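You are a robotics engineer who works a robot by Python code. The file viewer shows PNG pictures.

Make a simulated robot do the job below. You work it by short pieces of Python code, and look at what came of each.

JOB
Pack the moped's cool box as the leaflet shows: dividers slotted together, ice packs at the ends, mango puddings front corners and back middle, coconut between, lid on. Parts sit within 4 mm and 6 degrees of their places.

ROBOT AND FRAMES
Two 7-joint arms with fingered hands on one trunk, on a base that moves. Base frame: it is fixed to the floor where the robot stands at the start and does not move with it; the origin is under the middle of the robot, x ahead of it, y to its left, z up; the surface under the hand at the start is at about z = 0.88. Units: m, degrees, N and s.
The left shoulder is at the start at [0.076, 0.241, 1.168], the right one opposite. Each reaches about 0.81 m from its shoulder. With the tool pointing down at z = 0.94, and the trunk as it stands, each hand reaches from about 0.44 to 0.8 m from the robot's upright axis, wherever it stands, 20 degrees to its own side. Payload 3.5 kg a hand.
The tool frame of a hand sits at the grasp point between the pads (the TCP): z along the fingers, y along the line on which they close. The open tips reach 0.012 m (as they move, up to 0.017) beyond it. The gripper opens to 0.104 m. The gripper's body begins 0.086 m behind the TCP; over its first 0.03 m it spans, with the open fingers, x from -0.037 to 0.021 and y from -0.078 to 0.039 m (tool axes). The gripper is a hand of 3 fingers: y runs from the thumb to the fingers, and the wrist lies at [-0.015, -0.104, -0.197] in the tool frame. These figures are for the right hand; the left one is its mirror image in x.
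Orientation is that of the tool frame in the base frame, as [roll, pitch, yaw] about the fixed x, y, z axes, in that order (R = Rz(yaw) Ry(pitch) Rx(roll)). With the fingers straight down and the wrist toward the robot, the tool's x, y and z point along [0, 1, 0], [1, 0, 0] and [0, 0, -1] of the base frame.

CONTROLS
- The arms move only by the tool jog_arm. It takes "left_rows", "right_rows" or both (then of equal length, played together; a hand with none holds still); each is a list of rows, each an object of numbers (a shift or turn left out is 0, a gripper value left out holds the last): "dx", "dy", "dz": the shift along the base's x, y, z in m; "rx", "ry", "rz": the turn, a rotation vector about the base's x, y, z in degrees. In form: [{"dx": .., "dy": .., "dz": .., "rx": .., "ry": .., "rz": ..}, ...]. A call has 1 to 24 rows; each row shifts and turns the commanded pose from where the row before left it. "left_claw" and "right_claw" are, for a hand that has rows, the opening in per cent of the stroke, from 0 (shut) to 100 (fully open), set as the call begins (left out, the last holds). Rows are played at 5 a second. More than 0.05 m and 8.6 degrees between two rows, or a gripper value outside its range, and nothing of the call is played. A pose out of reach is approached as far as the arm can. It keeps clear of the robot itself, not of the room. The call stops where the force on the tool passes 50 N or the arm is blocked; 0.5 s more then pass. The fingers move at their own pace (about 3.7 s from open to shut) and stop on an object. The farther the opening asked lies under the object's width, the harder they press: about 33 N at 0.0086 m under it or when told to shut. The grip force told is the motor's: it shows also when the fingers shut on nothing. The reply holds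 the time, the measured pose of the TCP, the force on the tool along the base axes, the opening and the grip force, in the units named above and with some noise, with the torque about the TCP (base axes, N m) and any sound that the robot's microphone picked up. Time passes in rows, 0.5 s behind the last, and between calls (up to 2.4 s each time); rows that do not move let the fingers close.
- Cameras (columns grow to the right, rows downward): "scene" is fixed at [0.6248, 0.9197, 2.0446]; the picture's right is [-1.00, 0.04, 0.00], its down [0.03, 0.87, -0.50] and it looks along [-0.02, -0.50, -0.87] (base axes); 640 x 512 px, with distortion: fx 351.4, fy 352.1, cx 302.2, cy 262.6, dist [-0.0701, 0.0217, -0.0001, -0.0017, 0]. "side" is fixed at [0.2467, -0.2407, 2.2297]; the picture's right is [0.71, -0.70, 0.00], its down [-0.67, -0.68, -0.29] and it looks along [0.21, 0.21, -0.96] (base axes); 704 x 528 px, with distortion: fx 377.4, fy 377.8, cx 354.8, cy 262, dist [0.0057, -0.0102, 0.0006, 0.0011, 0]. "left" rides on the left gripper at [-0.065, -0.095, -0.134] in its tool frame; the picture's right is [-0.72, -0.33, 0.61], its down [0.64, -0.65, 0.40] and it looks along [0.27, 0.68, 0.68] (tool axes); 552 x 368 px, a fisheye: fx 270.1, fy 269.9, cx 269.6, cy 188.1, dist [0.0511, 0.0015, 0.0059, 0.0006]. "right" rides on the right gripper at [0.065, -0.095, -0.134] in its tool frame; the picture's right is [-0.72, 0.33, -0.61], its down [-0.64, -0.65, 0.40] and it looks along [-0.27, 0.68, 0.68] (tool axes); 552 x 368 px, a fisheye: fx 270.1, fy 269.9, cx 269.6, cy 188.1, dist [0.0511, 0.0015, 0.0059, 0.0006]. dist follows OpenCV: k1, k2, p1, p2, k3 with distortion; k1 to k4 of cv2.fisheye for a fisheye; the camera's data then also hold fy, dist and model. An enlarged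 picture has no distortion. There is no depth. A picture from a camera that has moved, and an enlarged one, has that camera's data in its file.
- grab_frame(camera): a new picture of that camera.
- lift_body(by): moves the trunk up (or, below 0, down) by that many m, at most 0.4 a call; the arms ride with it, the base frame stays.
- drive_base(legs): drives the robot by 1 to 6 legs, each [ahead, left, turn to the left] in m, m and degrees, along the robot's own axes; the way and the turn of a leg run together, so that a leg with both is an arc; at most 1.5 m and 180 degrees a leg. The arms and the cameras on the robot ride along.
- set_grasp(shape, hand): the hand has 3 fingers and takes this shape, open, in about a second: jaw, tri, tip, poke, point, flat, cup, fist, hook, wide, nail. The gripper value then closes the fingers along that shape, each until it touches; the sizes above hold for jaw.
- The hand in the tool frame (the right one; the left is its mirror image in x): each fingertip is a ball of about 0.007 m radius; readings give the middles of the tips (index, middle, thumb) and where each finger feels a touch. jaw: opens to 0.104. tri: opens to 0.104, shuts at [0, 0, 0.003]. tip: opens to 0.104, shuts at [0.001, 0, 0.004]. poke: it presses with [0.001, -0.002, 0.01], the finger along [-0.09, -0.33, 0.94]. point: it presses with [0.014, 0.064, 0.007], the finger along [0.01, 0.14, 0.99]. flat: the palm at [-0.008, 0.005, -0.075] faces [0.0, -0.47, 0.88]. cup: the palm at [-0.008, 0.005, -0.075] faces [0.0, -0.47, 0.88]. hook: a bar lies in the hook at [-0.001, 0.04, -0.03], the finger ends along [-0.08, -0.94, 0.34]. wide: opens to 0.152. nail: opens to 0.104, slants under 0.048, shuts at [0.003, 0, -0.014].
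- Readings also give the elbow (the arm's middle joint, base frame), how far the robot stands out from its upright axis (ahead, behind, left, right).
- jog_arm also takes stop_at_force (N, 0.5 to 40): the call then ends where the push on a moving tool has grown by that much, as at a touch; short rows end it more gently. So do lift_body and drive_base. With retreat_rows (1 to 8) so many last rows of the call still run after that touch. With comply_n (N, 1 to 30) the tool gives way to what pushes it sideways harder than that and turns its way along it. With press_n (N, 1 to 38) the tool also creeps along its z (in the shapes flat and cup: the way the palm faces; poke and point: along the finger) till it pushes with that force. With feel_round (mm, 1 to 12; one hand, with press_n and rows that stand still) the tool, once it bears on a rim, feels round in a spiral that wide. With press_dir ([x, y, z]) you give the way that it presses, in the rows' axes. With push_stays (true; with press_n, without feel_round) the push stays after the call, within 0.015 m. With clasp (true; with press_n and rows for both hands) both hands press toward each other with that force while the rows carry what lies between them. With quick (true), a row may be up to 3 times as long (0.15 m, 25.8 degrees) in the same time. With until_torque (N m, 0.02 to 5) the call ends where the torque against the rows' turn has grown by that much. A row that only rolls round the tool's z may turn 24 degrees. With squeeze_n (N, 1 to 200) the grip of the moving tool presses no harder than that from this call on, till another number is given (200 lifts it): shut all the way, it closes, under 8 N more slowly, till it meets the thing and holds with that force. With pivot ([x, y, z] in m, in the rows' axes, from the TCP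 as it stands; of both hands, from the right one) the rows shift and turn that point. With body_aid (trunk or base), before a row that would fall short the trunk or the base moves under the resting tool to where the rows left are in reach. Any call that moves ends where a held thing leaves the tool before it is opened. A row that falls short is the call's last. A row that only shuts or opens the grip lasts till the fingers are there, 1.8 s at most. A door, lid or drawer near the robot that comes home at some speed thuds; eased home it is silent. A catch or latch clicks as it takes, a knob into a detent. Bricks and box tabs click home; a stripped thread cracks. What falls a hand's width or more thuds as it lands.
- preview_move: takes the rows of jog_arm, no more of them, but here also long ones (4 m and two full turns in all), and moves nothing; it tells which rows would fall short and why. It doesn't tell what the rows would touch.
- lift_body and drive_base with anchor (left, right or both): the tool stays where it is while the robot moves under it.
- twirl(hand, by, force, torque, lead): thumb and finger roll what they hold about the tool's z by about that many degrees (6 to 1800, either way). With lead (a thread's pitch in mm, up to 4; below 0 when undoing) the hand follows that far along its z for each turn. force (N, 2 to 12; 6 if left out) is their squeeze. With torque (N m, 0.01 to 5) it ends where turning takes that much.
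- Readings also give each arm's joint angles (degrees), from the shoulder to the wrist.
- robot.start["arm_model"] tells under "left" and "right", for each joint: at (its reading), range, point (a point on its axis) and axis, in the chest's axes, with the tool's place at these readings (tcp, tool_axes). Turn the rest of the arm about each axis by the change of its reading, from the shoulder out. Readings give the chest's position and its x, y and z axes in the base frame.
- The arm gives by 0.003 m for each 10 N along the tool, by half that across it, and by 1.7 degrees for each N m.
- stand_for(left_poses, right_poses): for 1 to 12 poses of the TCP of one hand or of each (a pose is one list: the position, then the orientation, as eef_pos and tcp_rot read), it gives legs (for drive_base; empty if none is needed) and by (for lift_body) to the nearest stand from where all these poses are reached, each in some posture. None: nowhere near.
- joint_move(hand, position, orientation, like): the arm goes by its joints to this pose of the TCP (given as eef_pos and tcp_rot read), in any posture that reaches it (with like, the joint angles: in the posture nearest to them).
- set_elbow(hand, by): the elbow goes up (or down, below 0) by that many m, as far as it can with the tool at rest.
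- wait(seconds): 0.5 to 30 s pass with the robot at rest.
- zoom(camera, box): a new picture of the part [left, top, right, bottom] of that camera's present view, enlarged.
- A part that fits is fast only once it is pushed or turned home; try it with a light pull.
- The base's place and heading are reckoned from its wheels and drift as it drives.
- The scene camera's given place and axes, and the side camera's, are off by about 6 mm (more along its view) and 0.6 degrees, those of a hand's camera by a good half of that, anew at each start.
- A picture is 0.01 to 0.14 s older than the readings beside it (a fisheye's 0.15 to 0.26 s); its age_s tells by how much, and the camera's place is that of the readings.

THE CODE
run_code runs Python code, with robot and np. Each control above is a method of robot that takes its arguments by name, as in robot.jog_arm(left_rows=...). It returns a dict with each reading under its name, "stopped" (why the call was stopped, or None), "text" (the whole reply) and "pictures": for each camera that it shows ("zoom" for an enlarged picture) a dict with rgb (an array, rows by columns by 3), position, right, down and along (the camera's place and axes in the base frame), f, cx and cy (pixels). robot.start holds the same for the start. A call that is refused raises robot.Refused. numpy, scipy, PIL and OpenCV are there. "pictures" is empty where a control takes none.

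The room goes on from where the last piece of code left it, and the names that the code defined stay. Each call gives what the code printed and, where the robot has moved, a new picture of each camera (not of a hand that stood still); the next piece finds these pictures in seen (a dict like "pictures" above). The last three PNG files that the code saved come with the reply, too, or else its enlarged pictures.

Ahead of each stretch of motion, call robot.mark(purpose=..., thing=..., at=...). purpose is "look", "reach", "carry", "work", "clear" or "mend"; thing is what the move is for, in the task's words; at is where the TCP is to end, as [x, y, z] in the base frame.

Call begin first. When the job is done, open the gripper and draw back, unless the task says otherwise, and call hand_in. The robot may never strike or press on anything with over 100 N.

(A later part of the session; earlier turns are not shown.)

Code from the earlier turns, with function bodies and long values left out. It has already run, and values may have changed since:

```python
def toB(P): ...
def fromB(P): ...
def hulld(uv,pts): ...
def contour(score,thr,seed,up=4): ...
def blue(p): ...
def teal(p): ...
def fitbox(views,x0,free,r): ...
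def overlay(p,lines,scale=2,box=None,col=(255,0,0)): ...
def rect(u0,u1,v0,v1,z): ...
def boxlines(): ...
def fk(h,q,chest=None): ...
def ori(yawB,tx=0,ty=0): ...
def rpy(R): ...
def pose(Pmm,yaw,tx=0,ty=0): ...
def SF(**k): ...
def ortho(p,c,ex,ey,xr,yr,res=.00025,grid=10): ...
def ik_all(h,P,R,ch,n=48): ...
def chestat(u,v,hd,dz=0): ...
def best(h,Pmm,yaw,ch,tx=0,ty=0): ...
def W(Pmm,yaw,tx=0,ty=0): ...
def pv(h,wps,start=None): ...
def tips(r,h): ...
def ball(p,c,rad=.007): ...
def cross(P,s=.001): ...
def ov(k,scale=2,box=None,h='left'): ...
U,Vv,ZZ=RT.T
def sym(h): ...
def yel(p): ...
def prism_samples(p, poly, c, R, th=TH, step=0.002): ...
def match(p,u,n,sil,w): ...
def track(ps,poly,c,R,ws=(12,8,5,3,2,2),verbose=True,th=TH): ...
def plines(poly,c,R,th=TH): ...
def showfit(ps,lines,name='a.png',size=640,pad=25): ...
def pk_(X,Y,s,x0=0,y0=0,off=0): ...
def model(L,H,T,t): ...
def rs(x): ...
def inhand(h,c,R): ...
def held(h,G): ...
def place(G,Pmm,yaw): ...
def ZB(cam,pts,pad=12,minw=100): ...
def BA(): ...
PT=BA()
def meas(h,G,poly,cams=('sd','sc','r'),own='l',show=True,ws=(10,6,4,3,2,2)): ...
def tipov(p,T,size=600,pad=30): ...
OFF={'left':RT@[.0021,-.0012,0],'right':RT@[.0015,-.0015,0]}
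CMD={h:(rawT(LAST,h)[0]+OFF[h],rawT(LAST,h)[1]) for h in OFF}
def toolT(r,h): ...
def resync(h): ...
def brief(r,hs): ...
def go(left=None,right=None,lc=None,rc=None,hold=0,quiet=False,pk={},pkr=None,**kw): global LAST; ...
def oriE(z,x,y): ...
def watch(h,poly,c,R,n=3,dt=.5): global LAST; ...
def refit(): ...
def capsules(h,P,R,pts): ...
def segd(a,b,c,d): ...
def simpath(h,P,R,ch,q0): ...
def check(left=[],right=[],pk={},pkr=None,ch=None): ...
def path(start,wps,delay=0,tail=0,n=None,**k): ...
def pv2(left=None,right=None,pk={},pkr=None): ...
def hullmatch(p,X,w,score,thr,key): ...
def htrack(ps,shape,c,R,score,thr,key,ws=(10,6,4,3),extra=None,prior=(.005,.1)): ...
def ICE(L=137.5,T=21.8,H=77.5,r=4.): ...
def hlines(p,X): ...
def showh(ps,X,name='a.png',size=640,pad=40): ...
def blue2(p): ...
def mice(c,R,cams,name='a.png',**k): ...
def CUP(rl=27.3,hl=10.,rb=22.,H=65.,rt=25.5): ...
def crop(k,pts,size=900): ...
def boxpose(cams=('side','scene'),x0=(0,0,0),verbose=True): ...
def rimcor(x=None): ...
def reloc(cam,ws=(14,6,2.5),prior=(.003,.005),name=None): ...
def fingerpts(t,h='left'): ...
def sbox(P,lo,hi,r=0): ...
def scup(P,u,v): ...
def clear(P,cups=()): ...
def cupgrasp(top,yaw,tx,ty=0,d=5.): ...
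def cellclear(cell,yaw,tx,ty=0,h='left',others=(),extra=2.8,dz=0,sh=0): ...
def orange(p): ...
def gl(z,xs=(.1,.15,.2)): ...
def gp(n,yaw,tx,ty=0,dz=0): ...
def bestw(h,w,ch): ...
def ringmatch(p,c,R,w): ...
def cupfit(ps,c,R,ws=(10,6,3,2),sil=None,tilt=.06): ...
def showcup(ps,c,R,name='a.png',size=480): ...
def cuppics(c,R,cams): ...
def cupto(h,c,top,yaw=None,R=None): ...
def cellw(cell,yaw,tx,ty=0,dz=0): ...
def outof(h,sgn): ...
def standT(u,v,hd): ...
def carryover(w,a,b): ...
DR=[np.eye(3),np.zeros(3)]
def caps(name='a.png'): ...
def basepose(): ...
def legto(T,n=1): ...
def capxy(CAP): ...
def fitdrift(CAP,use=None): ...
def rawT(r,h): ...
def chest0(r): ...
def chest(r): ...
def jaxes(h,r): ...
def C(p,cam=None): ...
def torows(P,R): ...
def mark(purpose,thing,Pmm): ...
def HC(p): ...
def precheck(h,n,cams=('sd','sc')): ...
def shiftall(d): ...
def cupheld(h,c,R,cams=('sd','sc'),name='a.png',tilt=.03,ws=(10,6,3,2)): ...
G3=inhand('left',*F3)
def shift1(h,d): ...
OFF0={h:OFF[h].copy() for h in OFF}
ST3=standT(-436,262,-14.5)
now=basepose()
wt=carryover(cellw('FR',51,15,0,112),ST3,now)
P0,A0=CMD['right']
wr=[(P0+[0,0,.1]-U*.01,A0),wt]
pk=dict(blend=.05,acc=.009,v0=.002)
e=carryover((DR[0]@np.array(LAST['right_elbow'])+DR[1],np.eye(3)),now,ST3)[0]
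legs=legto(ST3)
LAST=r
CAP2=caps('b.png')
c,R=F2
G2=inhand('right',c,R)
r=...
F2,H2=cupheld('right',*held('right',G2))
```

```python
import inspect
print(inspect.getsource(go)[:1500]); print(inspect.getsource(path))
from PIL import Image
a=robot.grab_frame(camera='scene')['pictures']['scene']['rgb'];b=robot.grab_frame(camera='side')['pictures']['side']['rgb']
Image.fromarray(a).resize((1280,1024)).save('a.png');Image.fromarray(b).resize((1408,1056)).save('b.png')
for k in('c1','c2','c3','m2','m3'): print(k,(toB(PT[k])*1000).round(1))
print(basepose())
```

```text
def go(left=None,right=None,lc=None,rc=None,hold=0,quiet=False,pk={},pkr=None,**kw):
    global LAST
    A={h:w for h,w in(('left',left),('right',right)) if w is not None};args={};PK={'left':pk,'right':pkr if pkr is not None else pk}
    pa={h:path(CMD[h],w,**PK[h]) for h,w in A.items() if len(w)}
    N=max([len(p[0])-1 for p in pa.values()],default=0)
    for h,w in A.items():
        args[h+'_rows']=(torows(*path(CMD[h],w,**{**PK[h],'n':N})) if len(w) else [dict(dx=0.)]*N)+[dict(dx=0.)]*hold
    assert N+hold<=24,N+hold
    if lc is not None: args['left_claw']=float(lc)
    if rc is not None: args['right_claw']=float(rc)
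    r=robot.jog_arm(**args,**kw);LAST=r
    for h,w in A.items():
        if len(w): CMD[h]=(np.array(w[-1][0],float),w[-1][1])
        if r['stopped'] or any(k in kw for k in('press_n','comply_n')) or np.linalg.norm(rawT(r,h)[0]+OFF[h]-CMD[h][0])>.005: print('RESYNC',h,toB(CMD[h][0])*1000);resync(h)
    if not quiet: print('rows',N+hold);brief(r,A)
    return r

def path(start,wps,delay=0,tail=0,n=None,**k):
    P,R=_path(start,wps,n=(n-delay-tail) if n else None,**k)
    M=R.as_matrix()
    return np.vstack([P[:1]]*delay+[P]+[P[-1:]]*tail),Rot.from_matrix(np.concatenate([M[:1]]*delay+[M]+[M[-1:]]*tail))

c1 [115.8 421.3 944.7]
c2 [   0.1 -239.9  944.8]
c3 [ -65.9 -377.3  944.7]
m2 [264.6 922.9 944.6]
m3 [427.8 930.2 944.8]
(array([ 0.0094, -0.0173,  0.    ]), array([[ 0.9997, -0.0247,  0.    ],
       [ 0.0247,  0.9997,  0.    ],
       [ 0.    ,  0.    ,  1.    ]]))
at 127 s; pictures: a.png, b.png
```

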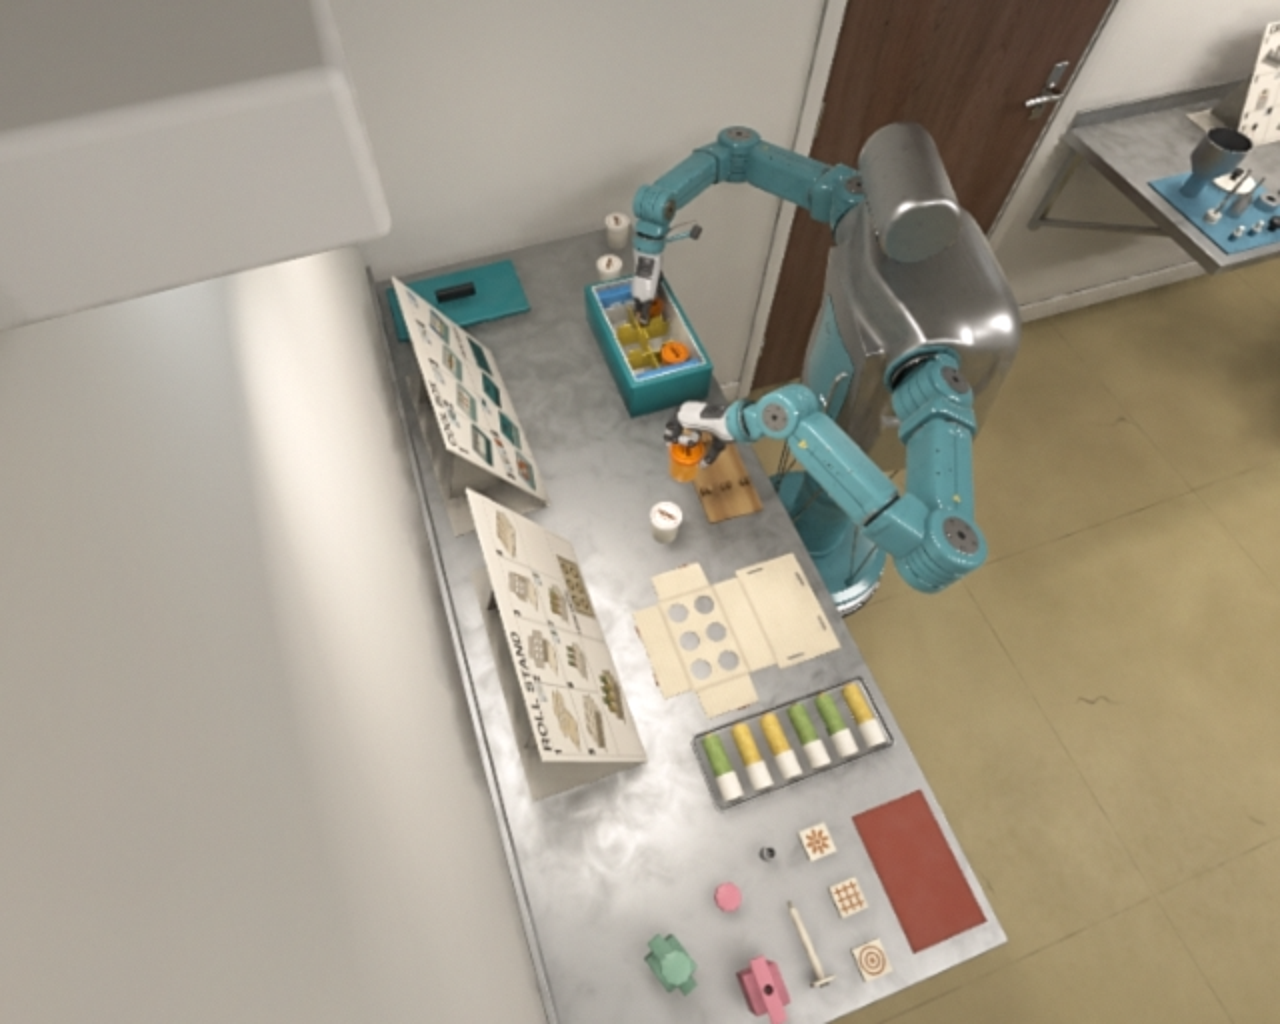

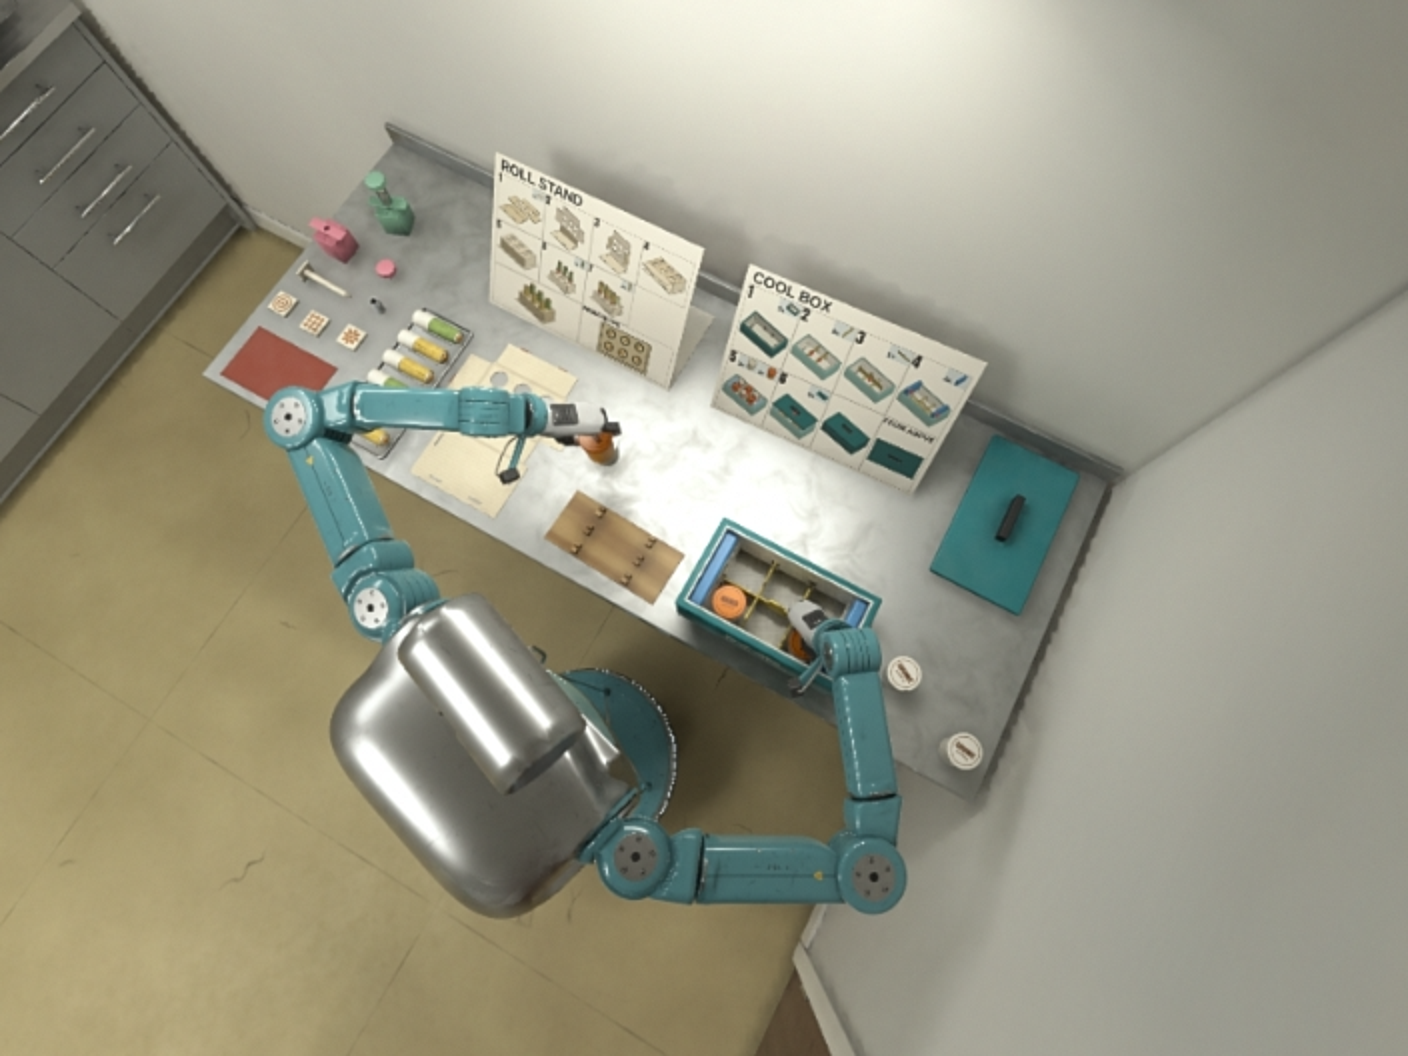

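```python
mark('clear','mango pudding',toB(outof('right',1)[-1][0])*1000)
go(right=[],rc=56,hold=1)
c=fromB(np.array([-35.5,-72.1,958.9])/1000)
F,H=cupheld('right',c,np.eye(3))
cm,Rm=held('left',G3)
print(toB(cm)*1000)
wl=[cupto('left',cm,[36.7,0,1068],-50,Rm)]
wr=outof('right',1)+[gp('c2',0,-12,0,95),gp('c2',0,-12,0,38)]
print([ (toB(w[0])*1000).round(1) for w in wl+wr])
check(left=wl,right=wr,pk=dict(delay=2),pkr=dict(blend=[.002,.005,.03,.03],acc=.006,v0=.002))
```

```text
rows 1
right cmd [-34.4 -70.8 946.4] read-cmd [2.3 1.2 1. ] fk-cmd [0.9 0.2 2.6] ang [50.9  0.4 13.1] 0.18 F [-0.1 -0.2 -0.2] T [0.02 0.01 0.01] w 0.0585 gf 0.1 
   q [87.9, 54.6, -76.3, 106.2, 91.7, -73.2, -15.6] elb [-315. -262. 1136.] tips [[-1.6, 35.5, 4.4], [-9.1, -4.1, -54.5], [0.4, -37.8, 2.4]]
t 128.0 stopped: None {'left_touch': [[-0.0001, 0.0266, 0.0029], None, [0.0, -0.0274, 0.0034]], 'right_touch': [[0.0027, 0.0434, 0.0054], None, None]}
cup [(44, 0.11)] top [-36.15 -73.9  960.41] foot [-36.42 -73.79 895.41] lean [ 0.24 -0.1 ]
cup [(31, 0.03), (31, 0.03)] top [-35.51 -72.22 958.81] foot [-35.51 -72.77 893.81] lean [-0.    0.48]
in hand [ -0.51  -6.6  -12.9 ] [  0.3 -13. ]
[  76.4952  390.5991 1088.9555]
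[array([  37.5,   -1.6, 1060.3]), array([-34.4, -70.8, 950.4]), array([-32.2, -68.1, 961.4]), array([ -29.4,  -64.6, 1041.4]), array([  -0.5, -239.9, 1031. ]), array([  -0.5, -239.9,  974. ])]
0 gap 370 (6, 5) wall 113 margins 15 38 elbows [-141.  725. 1199.] [-300. -263. 1137.]
1 gap 369 (6, 5) wall 113 margins 15 38 elbows [-141.  725. 1199.] [-299. -263. 1140.]
2 gap 364 (6, 5) wall 114 margins 15 39 elbows [-141.  725. 1199.] [-296. -262. 1146.]
3 gap 353 (6, 5) wall 115 margins 15 39 elbows [-136.  722. 1202.] [-294. -261. 1156.]
4 gap 333 (6, 5) wall 116 margins 14 38 elbows [-126.  713. 1208.] [-291. -260. 1169.]
5 gap 311 (6, 5) wall 117 margins 14 36 elbows [-110.  699. 1217.] [-289. -259. 1184.]
6 gap 295 (6, 5) wall 111 margins 15 37 elbows [ -90.  676. 1229.] [-301. -265. 1184.]
7 gap 285 (6, 5) wall 103 margins 16 39 elbows [ -70.  647. 1240.] [-319. -273. 1177.]
8 gap 280 (6, 6) wall 96 margins 19 38 elbows [ -52.  616. 1250.] [-340. -280. 1166.]
9 gap 275 (6, 6) wall 90 margins 22 37 elbows [ -39.  582. 1257.] [-362. -286. 1170.]
10 gap 270 (6, 6) wall 86 margins 26 37 elbows [ -29.  548. 1262.] [-383. -290. 1175.]
11 gap 264 (6, 6) wall 84 margins 30 37 elbows [ -23.  513. 1265.] [-397. -292. 1165.]
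12 gap 252 (6, 5) wall 83 margins 35 36 elbows [ -21.  479. 1266.] [-407. -293. 1158.]
13 gap 222 (8, 8) wall 83 margins 37 35 elbows [ -22.  445. 1264.] [-415. -293. 1152.]
14 gap 202 (8, 8) wall 83 margins 31 36 elbows [ -26.  414. 1261.] [-418. -293. 1142.]
15 gap 184 (8, 8) wall 84 margins 27 36 elbows [ -30.  391. 1258.] [-419. -292. 1133.]
16 gap 173 (8, 8) wall 85 margins 24 37 elbows [ -34.  376. 1255.] [-420. -291. 1126.]
17 gap 169 (8, 8) wall 86 margins 22 37 elbows [ -37.  370. 1254.] [-420. -290. 1123.]
at 128 s; pictures: scene, right, side, a.png
```

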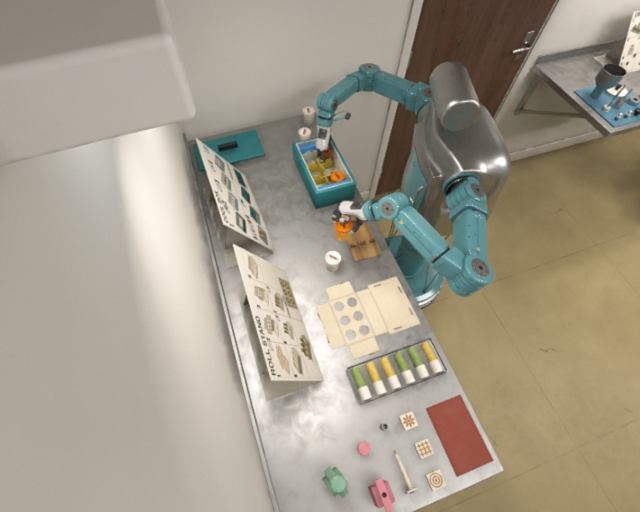

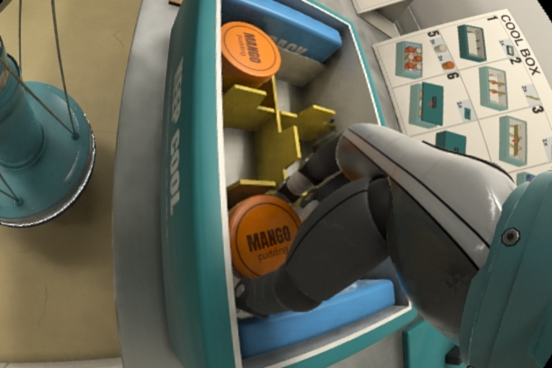

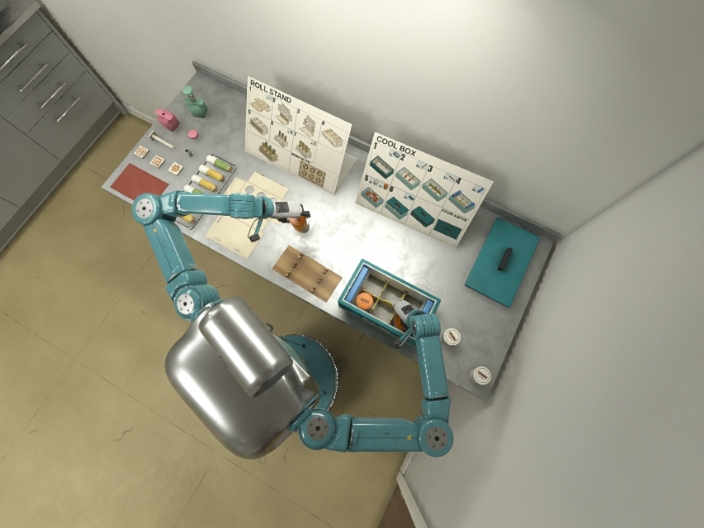

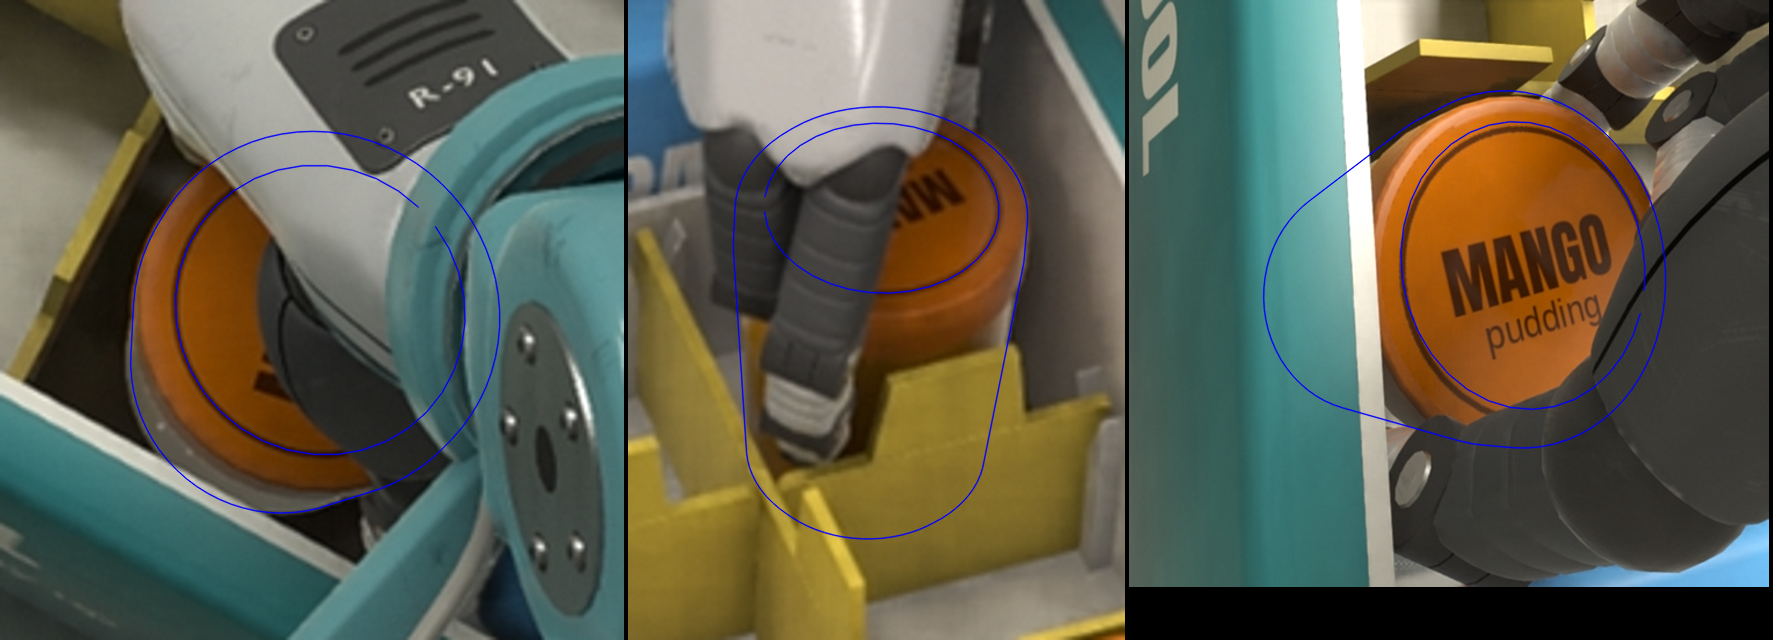

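```python
wl=[cupto('left',cm,[36.3,2,1070],-50,Rm),cupto('left',cm,[36.3,2,1007],-50,Rm)]
pk=dict(delay=1,blend=.015);pkr=dict(blend=[.002,.005,.03,.03],acc=.006,v0=.002)
check(left=wl,right=wr,pk=pk,pkr=pkr);pv2(wl,wr,pk,pkr)
N=max(len(path(CMD['left'],wl,**pk)[0]),len(path(CMD['right'],wr,**pkr)[0]))-1
print(np.c_[[toB(p)*1000 for p in path(CMD['left'],wl,**pk,n=N)[0]],[toB(p)*1000 for p in path(CMD['right'],wr,**pkr,n=N)[0]]].round(1))
```

```text
0 gap 370 (6, 5) wall 113 margins 15 38 elbows [-141.  725. 1199.] [-300. -263. 1137.]
1 gap 369 (6, 5) wall 113 margins 15 38 elbows [-141.  725. 1199.] [-299. -263. 1140.]
2 gap 356 (6, 5) wall 114 margins 15 39 elbows [-136.  722. 1202.] [-296. -262. 1146.]
3 gap 336 (6, 5) wall 115 margins 14 39 elbows [-125.  712. 1209.] [-294. -261. 1156.]
4 gap 307 (6, 5) wall 116 margins 14 38 elbows [-108.  696. 1219.] [-291. -260. 1169.]
5 gap 274 (6, 5) wall 117 margins 15 36 elbows [ -86.  672. 1231.] [-289. -259. 1184.]
6 gap 255 (6, 5) wall 111 margins 17 37 elbows [ -66.  641. 1243.] [-301. -265. 1184.]
7 gap 243 (6, 5) wall 103 margins 19 39 elbows [ -49.  608. 1252.] [-319. -273. 1177.]
8 gap 237 (6, 6) wall 96 margins 23 38 elbows [ -36.  573. 1259.] [-340. -280. 1166.]
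9 gap 230 (6, 6) wall 90 margins 27 37 elbows [ -27.  537. 1264.] [-362. -286. 1170.]
10 gap 224 (6, 6) wall 86 margins 32 37 elbows [ -22.  501. 1266.] [-383. -290. 1175.]
11 gap 217 (6, 6) wall 84 margins 38 37 elbows [ -21.  465. 1266.] [-397. -292. 1165.]
12 gap 204 (6, 5) wall 83 margins 34 36 elbows [ -24.  430. 1264.] [-407. -293. 1158.]
13 gap 172 (8, 8) wall 83 margins 27 35 elbows [ -30.  395. 1260.] [-415. -293. 1152.]
14 gap 158 (8, 8) wall 83 margins 23 36 elbows [ -34.  371. 1247.] [-418. -293. 1142.]
15 gap 158 (8, 8) wall 84 margins 23 36 elbows [ -31.  370. 1232.] [-419. -292. 1133.]
16 gap 158 (8, 8) wall 85 margins 23 37 elbows [ -29.  369. 1222.] [-420. -291. 1126.]
17 gap 158 (8, 8) wall 86 margins 22 37 elbows [ -28.  368. 1217.] [-420. -290. 1123.]
17 ['every row is in reach']
[[  77.4  389.  1081.3  -34.4  -70.8  946.4]
 [  77.4  389.  1081.3  -34.2  -70.5  951.3]
 [  76.6  381.5 1080.9  -32.4  -68.2  961.8]
 [  74.9  365.4 1080.1  -31.6  -67.3  978.7]
 [  72.4  340.5 1078.9  -30.8  -66.3 1001.5]
 [  68.9  307.4 1077.3  -29.1  -69.4 1029.7]
 [  65.3  272.1 1075.6  -26.5  -82.4 1038.8]
 [  61.6  236.7 1073.9  -23.3 -101.5 1039.2]
 [  58.   201.4 1072.1  -19.3 -126.2 1037.7]
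 [  54.3  166.1 1070.4  -15.2 -150.9 1036.3]
 [  50.6  130.8 1068.7  -11.1 -175.7 1034.8]
 [  47.    95.4 1067.    -7.2 -199.2 1033.4]
 [  43.3   60.1 1065.2   -4.2 -217.8 1031.8]
 [  39.7   24.8 1063.5   -2.7 -226.6 1028.6]
 [  37.1    0.5 1048.1   -0.8 -238.5 1012.7]
 [  37.1    0.4 1023.1   -0.5 -239.9  993.9]
 [  37.1    0.4 1006.9   -0.5 -239.9  981. ]
 [  37.1    0.4  999.3   -0.5 -239.9  974. ]]
at 128 s; pictures: scene, side
```

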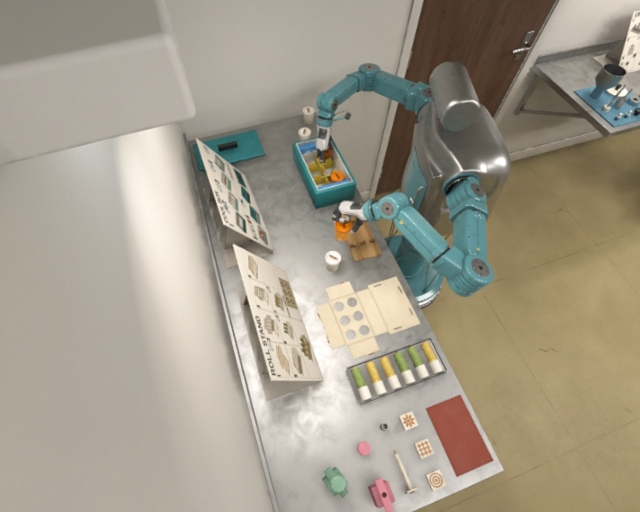

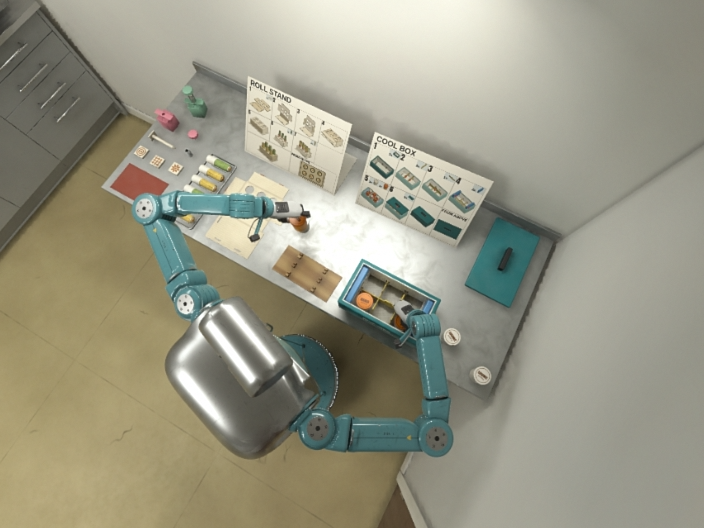

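```python
mark('carry','mango pudding',[37.1,0,951])
go(left=wl,right=wr,pk=pk,pkr=pkr)
F,H=cupheld('left',*held('left',G3),name='b.png')
d=precheck('right','c2')
ps=cuppics(fromB(np.array([-35.5,-72.1,958.9])/1000),np.eye(3),('sd','sc'));cupfit(ps,fromB(np.array([-35.5,-72.1,958.9])/1000),np.eye(3));print(boxpose())
```

```text
rows 17
left cmd [ 37.1   0.4 999.3] read-cmd [-0.  -0.9 -0.7] fk-cmd [-0.7 -1.   0.2] ang [-48.9   8.3  -8.5] 0.14 F [-0.  -0.1 -1.9] T [-0.03 -0.03  0.03] w 0.0495 gf 11.0 
   q [109.9, -0.6, -100.0, 89.1, 55.8, -62.9, 65.4] elb [ -38.  364. 1219.] tips [[-1.1, 31.4, 3.4], [9.4, -2.5, -58.5], [-0.9, -33.2, 3.0]]
right cmd [  -0.5 -239.9  974. ] read-cmd [0.  1.5 0.7] fk-cmd [-0.5  0.3  1.5] ang [  0.1   0.  -12.2] 0.24 F [-0.1 -0.4  0.8] T [ 0.01 -0.02  0.  ] w 0.0588 gf 0.1 
   q [81.5, 78.9, -74.4, 108.1, 70.7, -42.3, 20.9] elb [-441. -292. 1149.] tips [[0.3, 36.5, 3.8], [-8.8, -3.4, -47.8], [-0.1, -37.2, 2.6]]
t 132.1 stopped: None {'left_touch': [[-0.0004, 0.0272, 0.0025], None, [-0.0014, -0.0281, 0.003]]}
cup [(49, 0.04)] top [  35.39    2.15 1008.22] foot [ 35.43   2.1  943.22] lean [-0.04  0.05]
cup [(16, 0.0), (56, 0.01)] top [  34.87   -1.99 1005.34] foot [ 35.14  -1.94 940.34] lean [-0.24 -0.04]
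in hand [ 1.08 -1.11 -9.08] [8.2 8.3]
cup seen from hand minus map (B) [-0.4 -0.9  0. ] 22.74 0.41
cup [(72, 0.04), (24, 0.16)] top [-35.58 -72.17 958.97] foot [-36.56 -71.62 893.98] lean [ 0.86 -0.49]
box du,dv,dyaw [-0.12  0.07 -0.03] 1036 0.2
[-0.1239  0.0708 -0.0285]
at 132 s; pictures: scene, right, left, side, b.png, a.png
```

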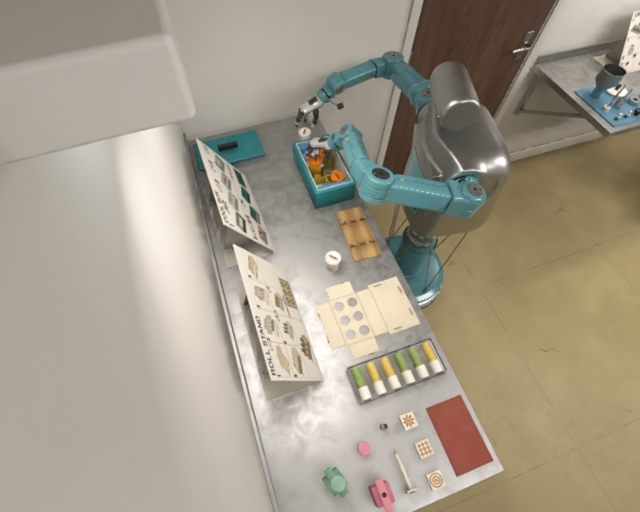

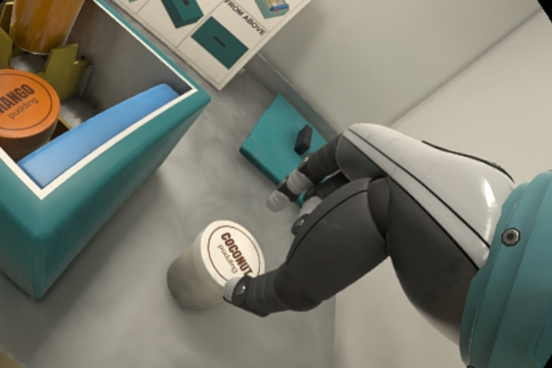

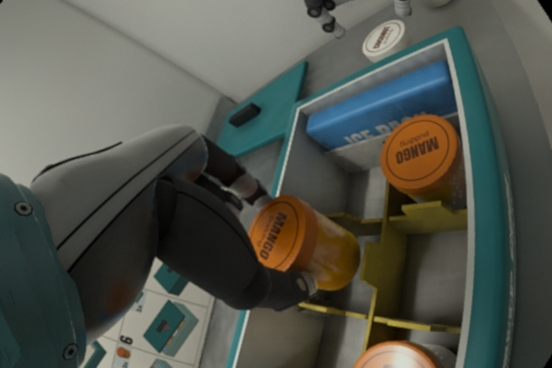

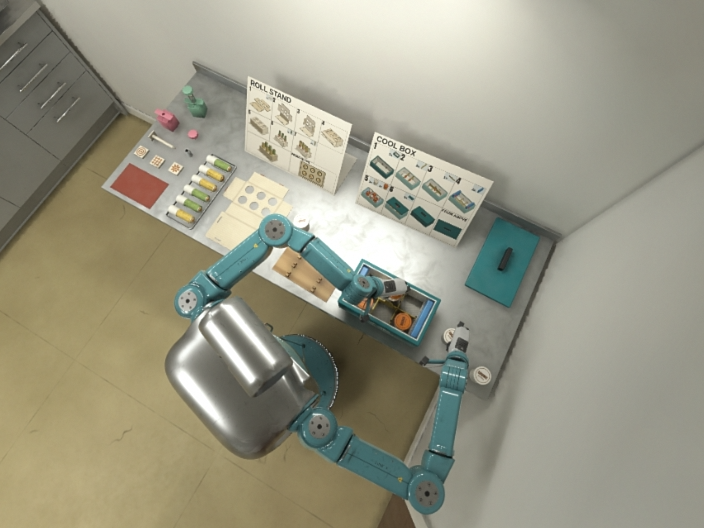

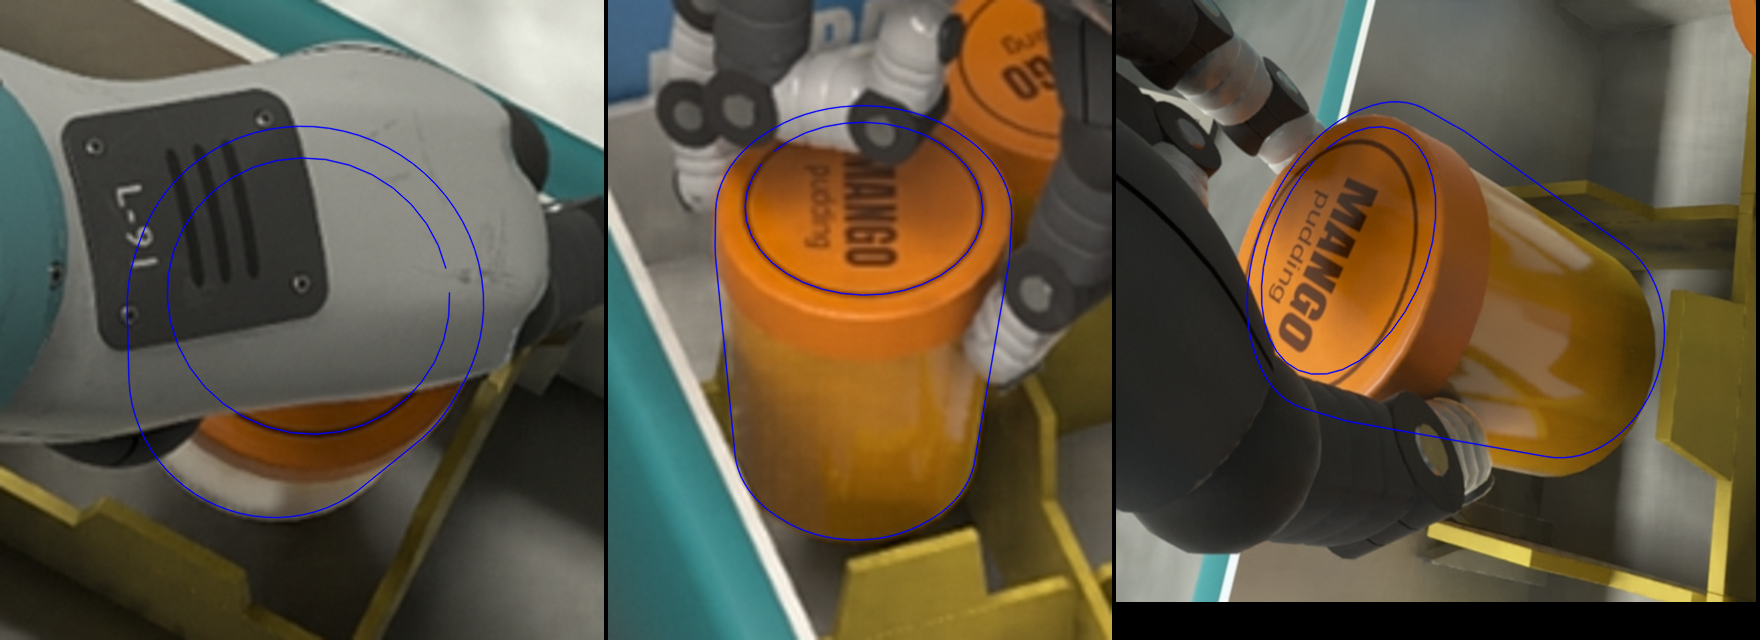

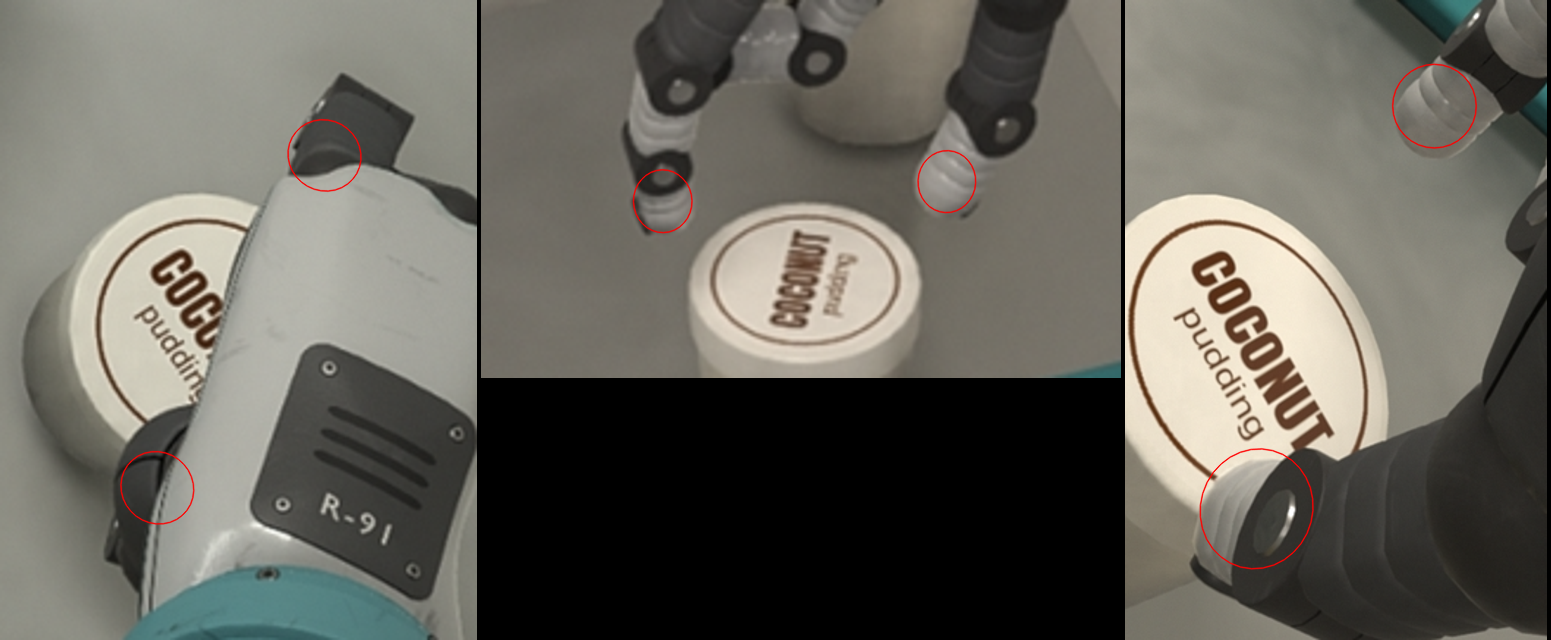

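```python
shift1('right',d)
c=F[0]
wl=[cupto('left',c,[36.2,.5,985]),cupto('left',c,[36.2,.5,958.6])]
wr=[gp('c2',0,-12,0,12),gp('c2',0,-12,0,-.5)]
mark('carry','mango pudding',toB(wl[-1][0])*1000)
go(left=wl,right=wr,rc=76,pk=dict(acc=.004,vmax=.006,blend=.005,vend=.0015),pkr=dict(acc=.004,vmax=.006,blend=.006,tail=1),stop_at_force=3)
F,H=cupheld('left',fromB(np.array([36.2,.5,958.8])/1000),np.eye(3),name='b.png')
d=precheck('right','c2')
```

```text
rows 9
left cmd [ 38.5   2.9 952.6] read-cmd [ 0.9  0.8 -1.5] fk-cmd [-0.3  0.2  0.6] ang [-48.9   8.3  -8.5] 0.14 F [ 0.2  0.5 -1.7] T [0.01 0.07 0.03] w 0.0495 gf 10.7 
   q [104.7, -0.5, -103.0, 89.3, 49.3, -61.3, 68.5] elb [ -31.  366. 1190.] tips [[-1.1, 31.4, 3.4], [9.4, -2.5, -58.5], [-0.9, -33.2, 3.0]]
right cmd [  -0.5 -239.9  935.5] read-cmd [ 0.8 -0.   2.4] fk-cmd [ 0.1 -0.1  3.1] ang [  0.1   0.  -12.2] 0.24 F [-0.3  0.1  0.1] T [-0.    0.02  0.01] w 0.0791 gf 0.1 
   q [77.0, 78.2, -76.1, 106.8, 66.4, -36.8, 22.8] elb [-437. -290. 1140.] tips [[-0.6, 46.2, 4.1], [-8.8, -3.4, -47.8], [0.1, -47.0, 2.1]]
t 135.1 stopped: None {'left_touch': [[0.0006, 0.0268, 0.0034], None, [-0.0001, -0.0284, 0.003]]}
cup [(49, 0.06)] top [ 37.09   4.65 961.36] foot [ 37.42   4.88 896.36] lean [-0.3  -0.21]
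cup [(14, 0.06), (55, 0.21)] top [ 36.9    1.67 959.5 ] foot [ 37.58   2.2  894.5 ] lean [-0.6  -0.47]
in hand [ 1.34 -0.9  -8.9 ] [7.8 8.3]
cup seen from hand minus map (B) [-0.2 -0.5  0. ] 22.81 0.41
at 135 s; pictures: scene, right, left, side, b.png, a.png
```

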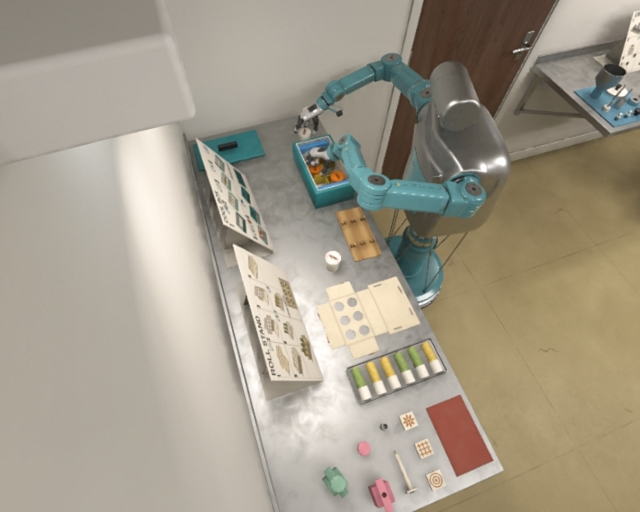

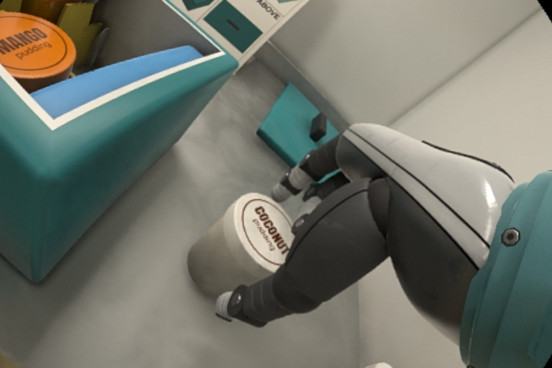

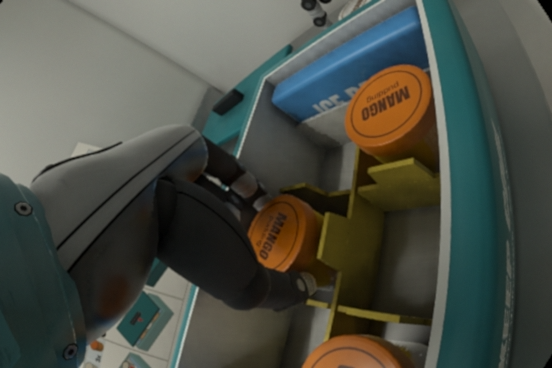

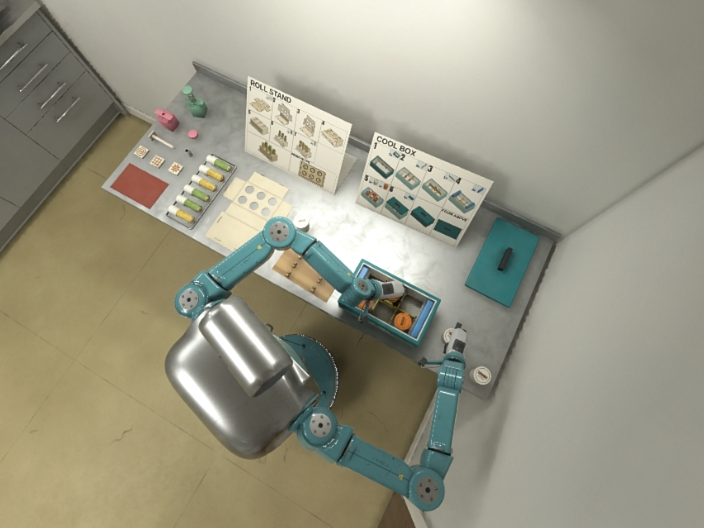

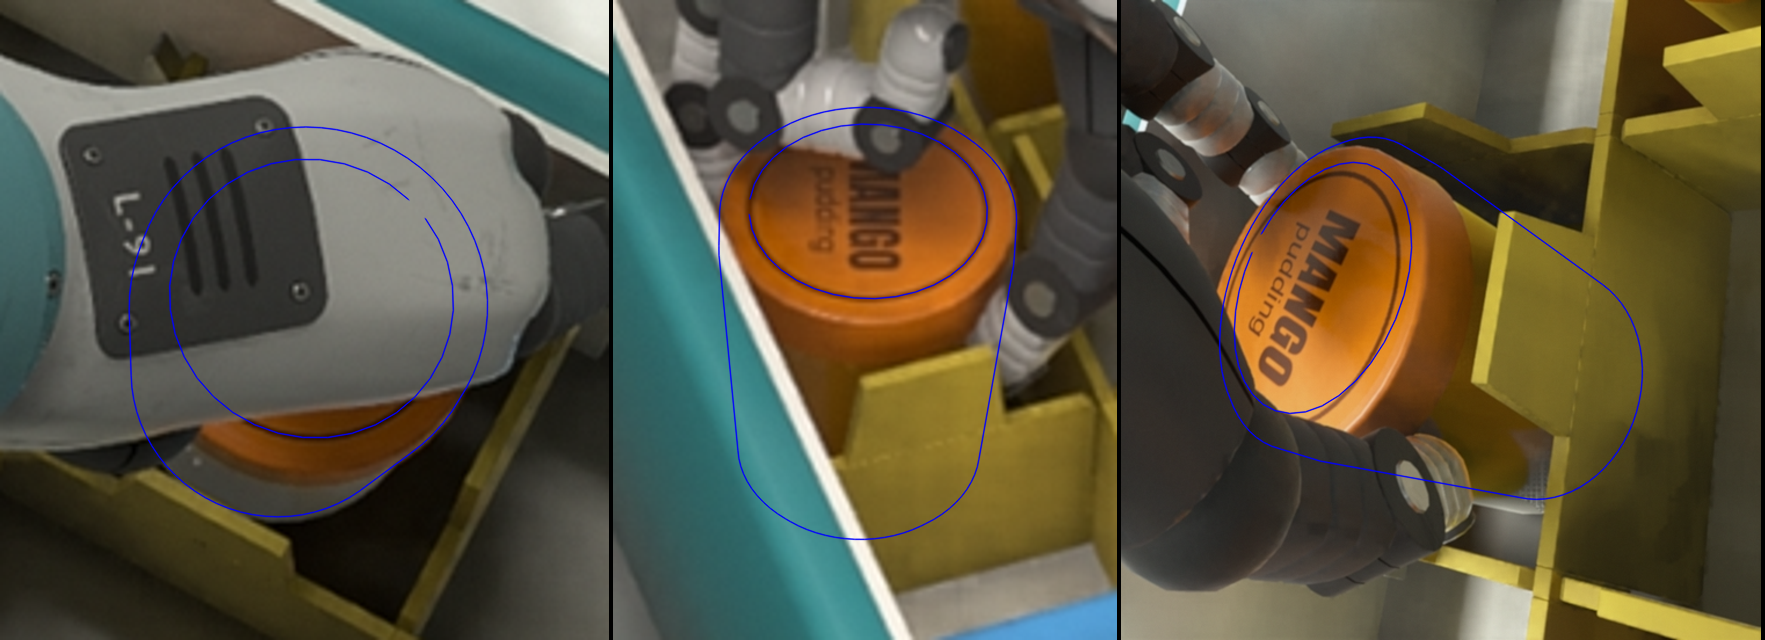

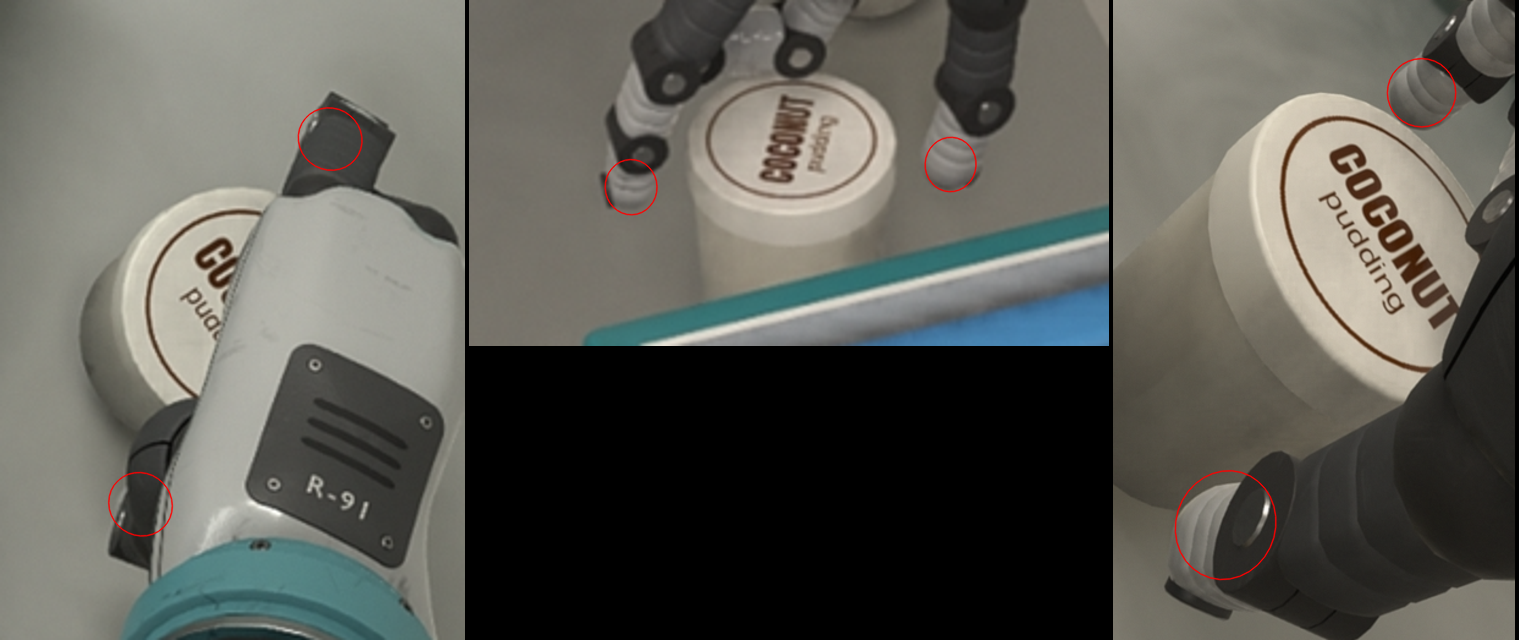

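```python
F3=F
F2,H2=cupheld('right',PT['c2'],np.eye(3),name=None)
print((toB(H2[0])-toB(F2[0]))*1000)
```

```text
cup [(50, 0.02)] top [  -1.78 -239.61  946.17] foot [  -2.02 -239.48  881.17] lean [ 0.21 -0.11]
cup [(31, 0.03), (69, 0.02)] top [   0.08 -239.91  944.65] foot [  -0.   -239.67  879.65] lean [ 0.08 -0.21]
in hand [  0.28   1.01 -10.65] [-0.1 12.1]
[-1.8627  0.3055  1.5172]
at 135 s; pictures: 710_zoom.png, 712_zoom.png, 714_zoom.png
```

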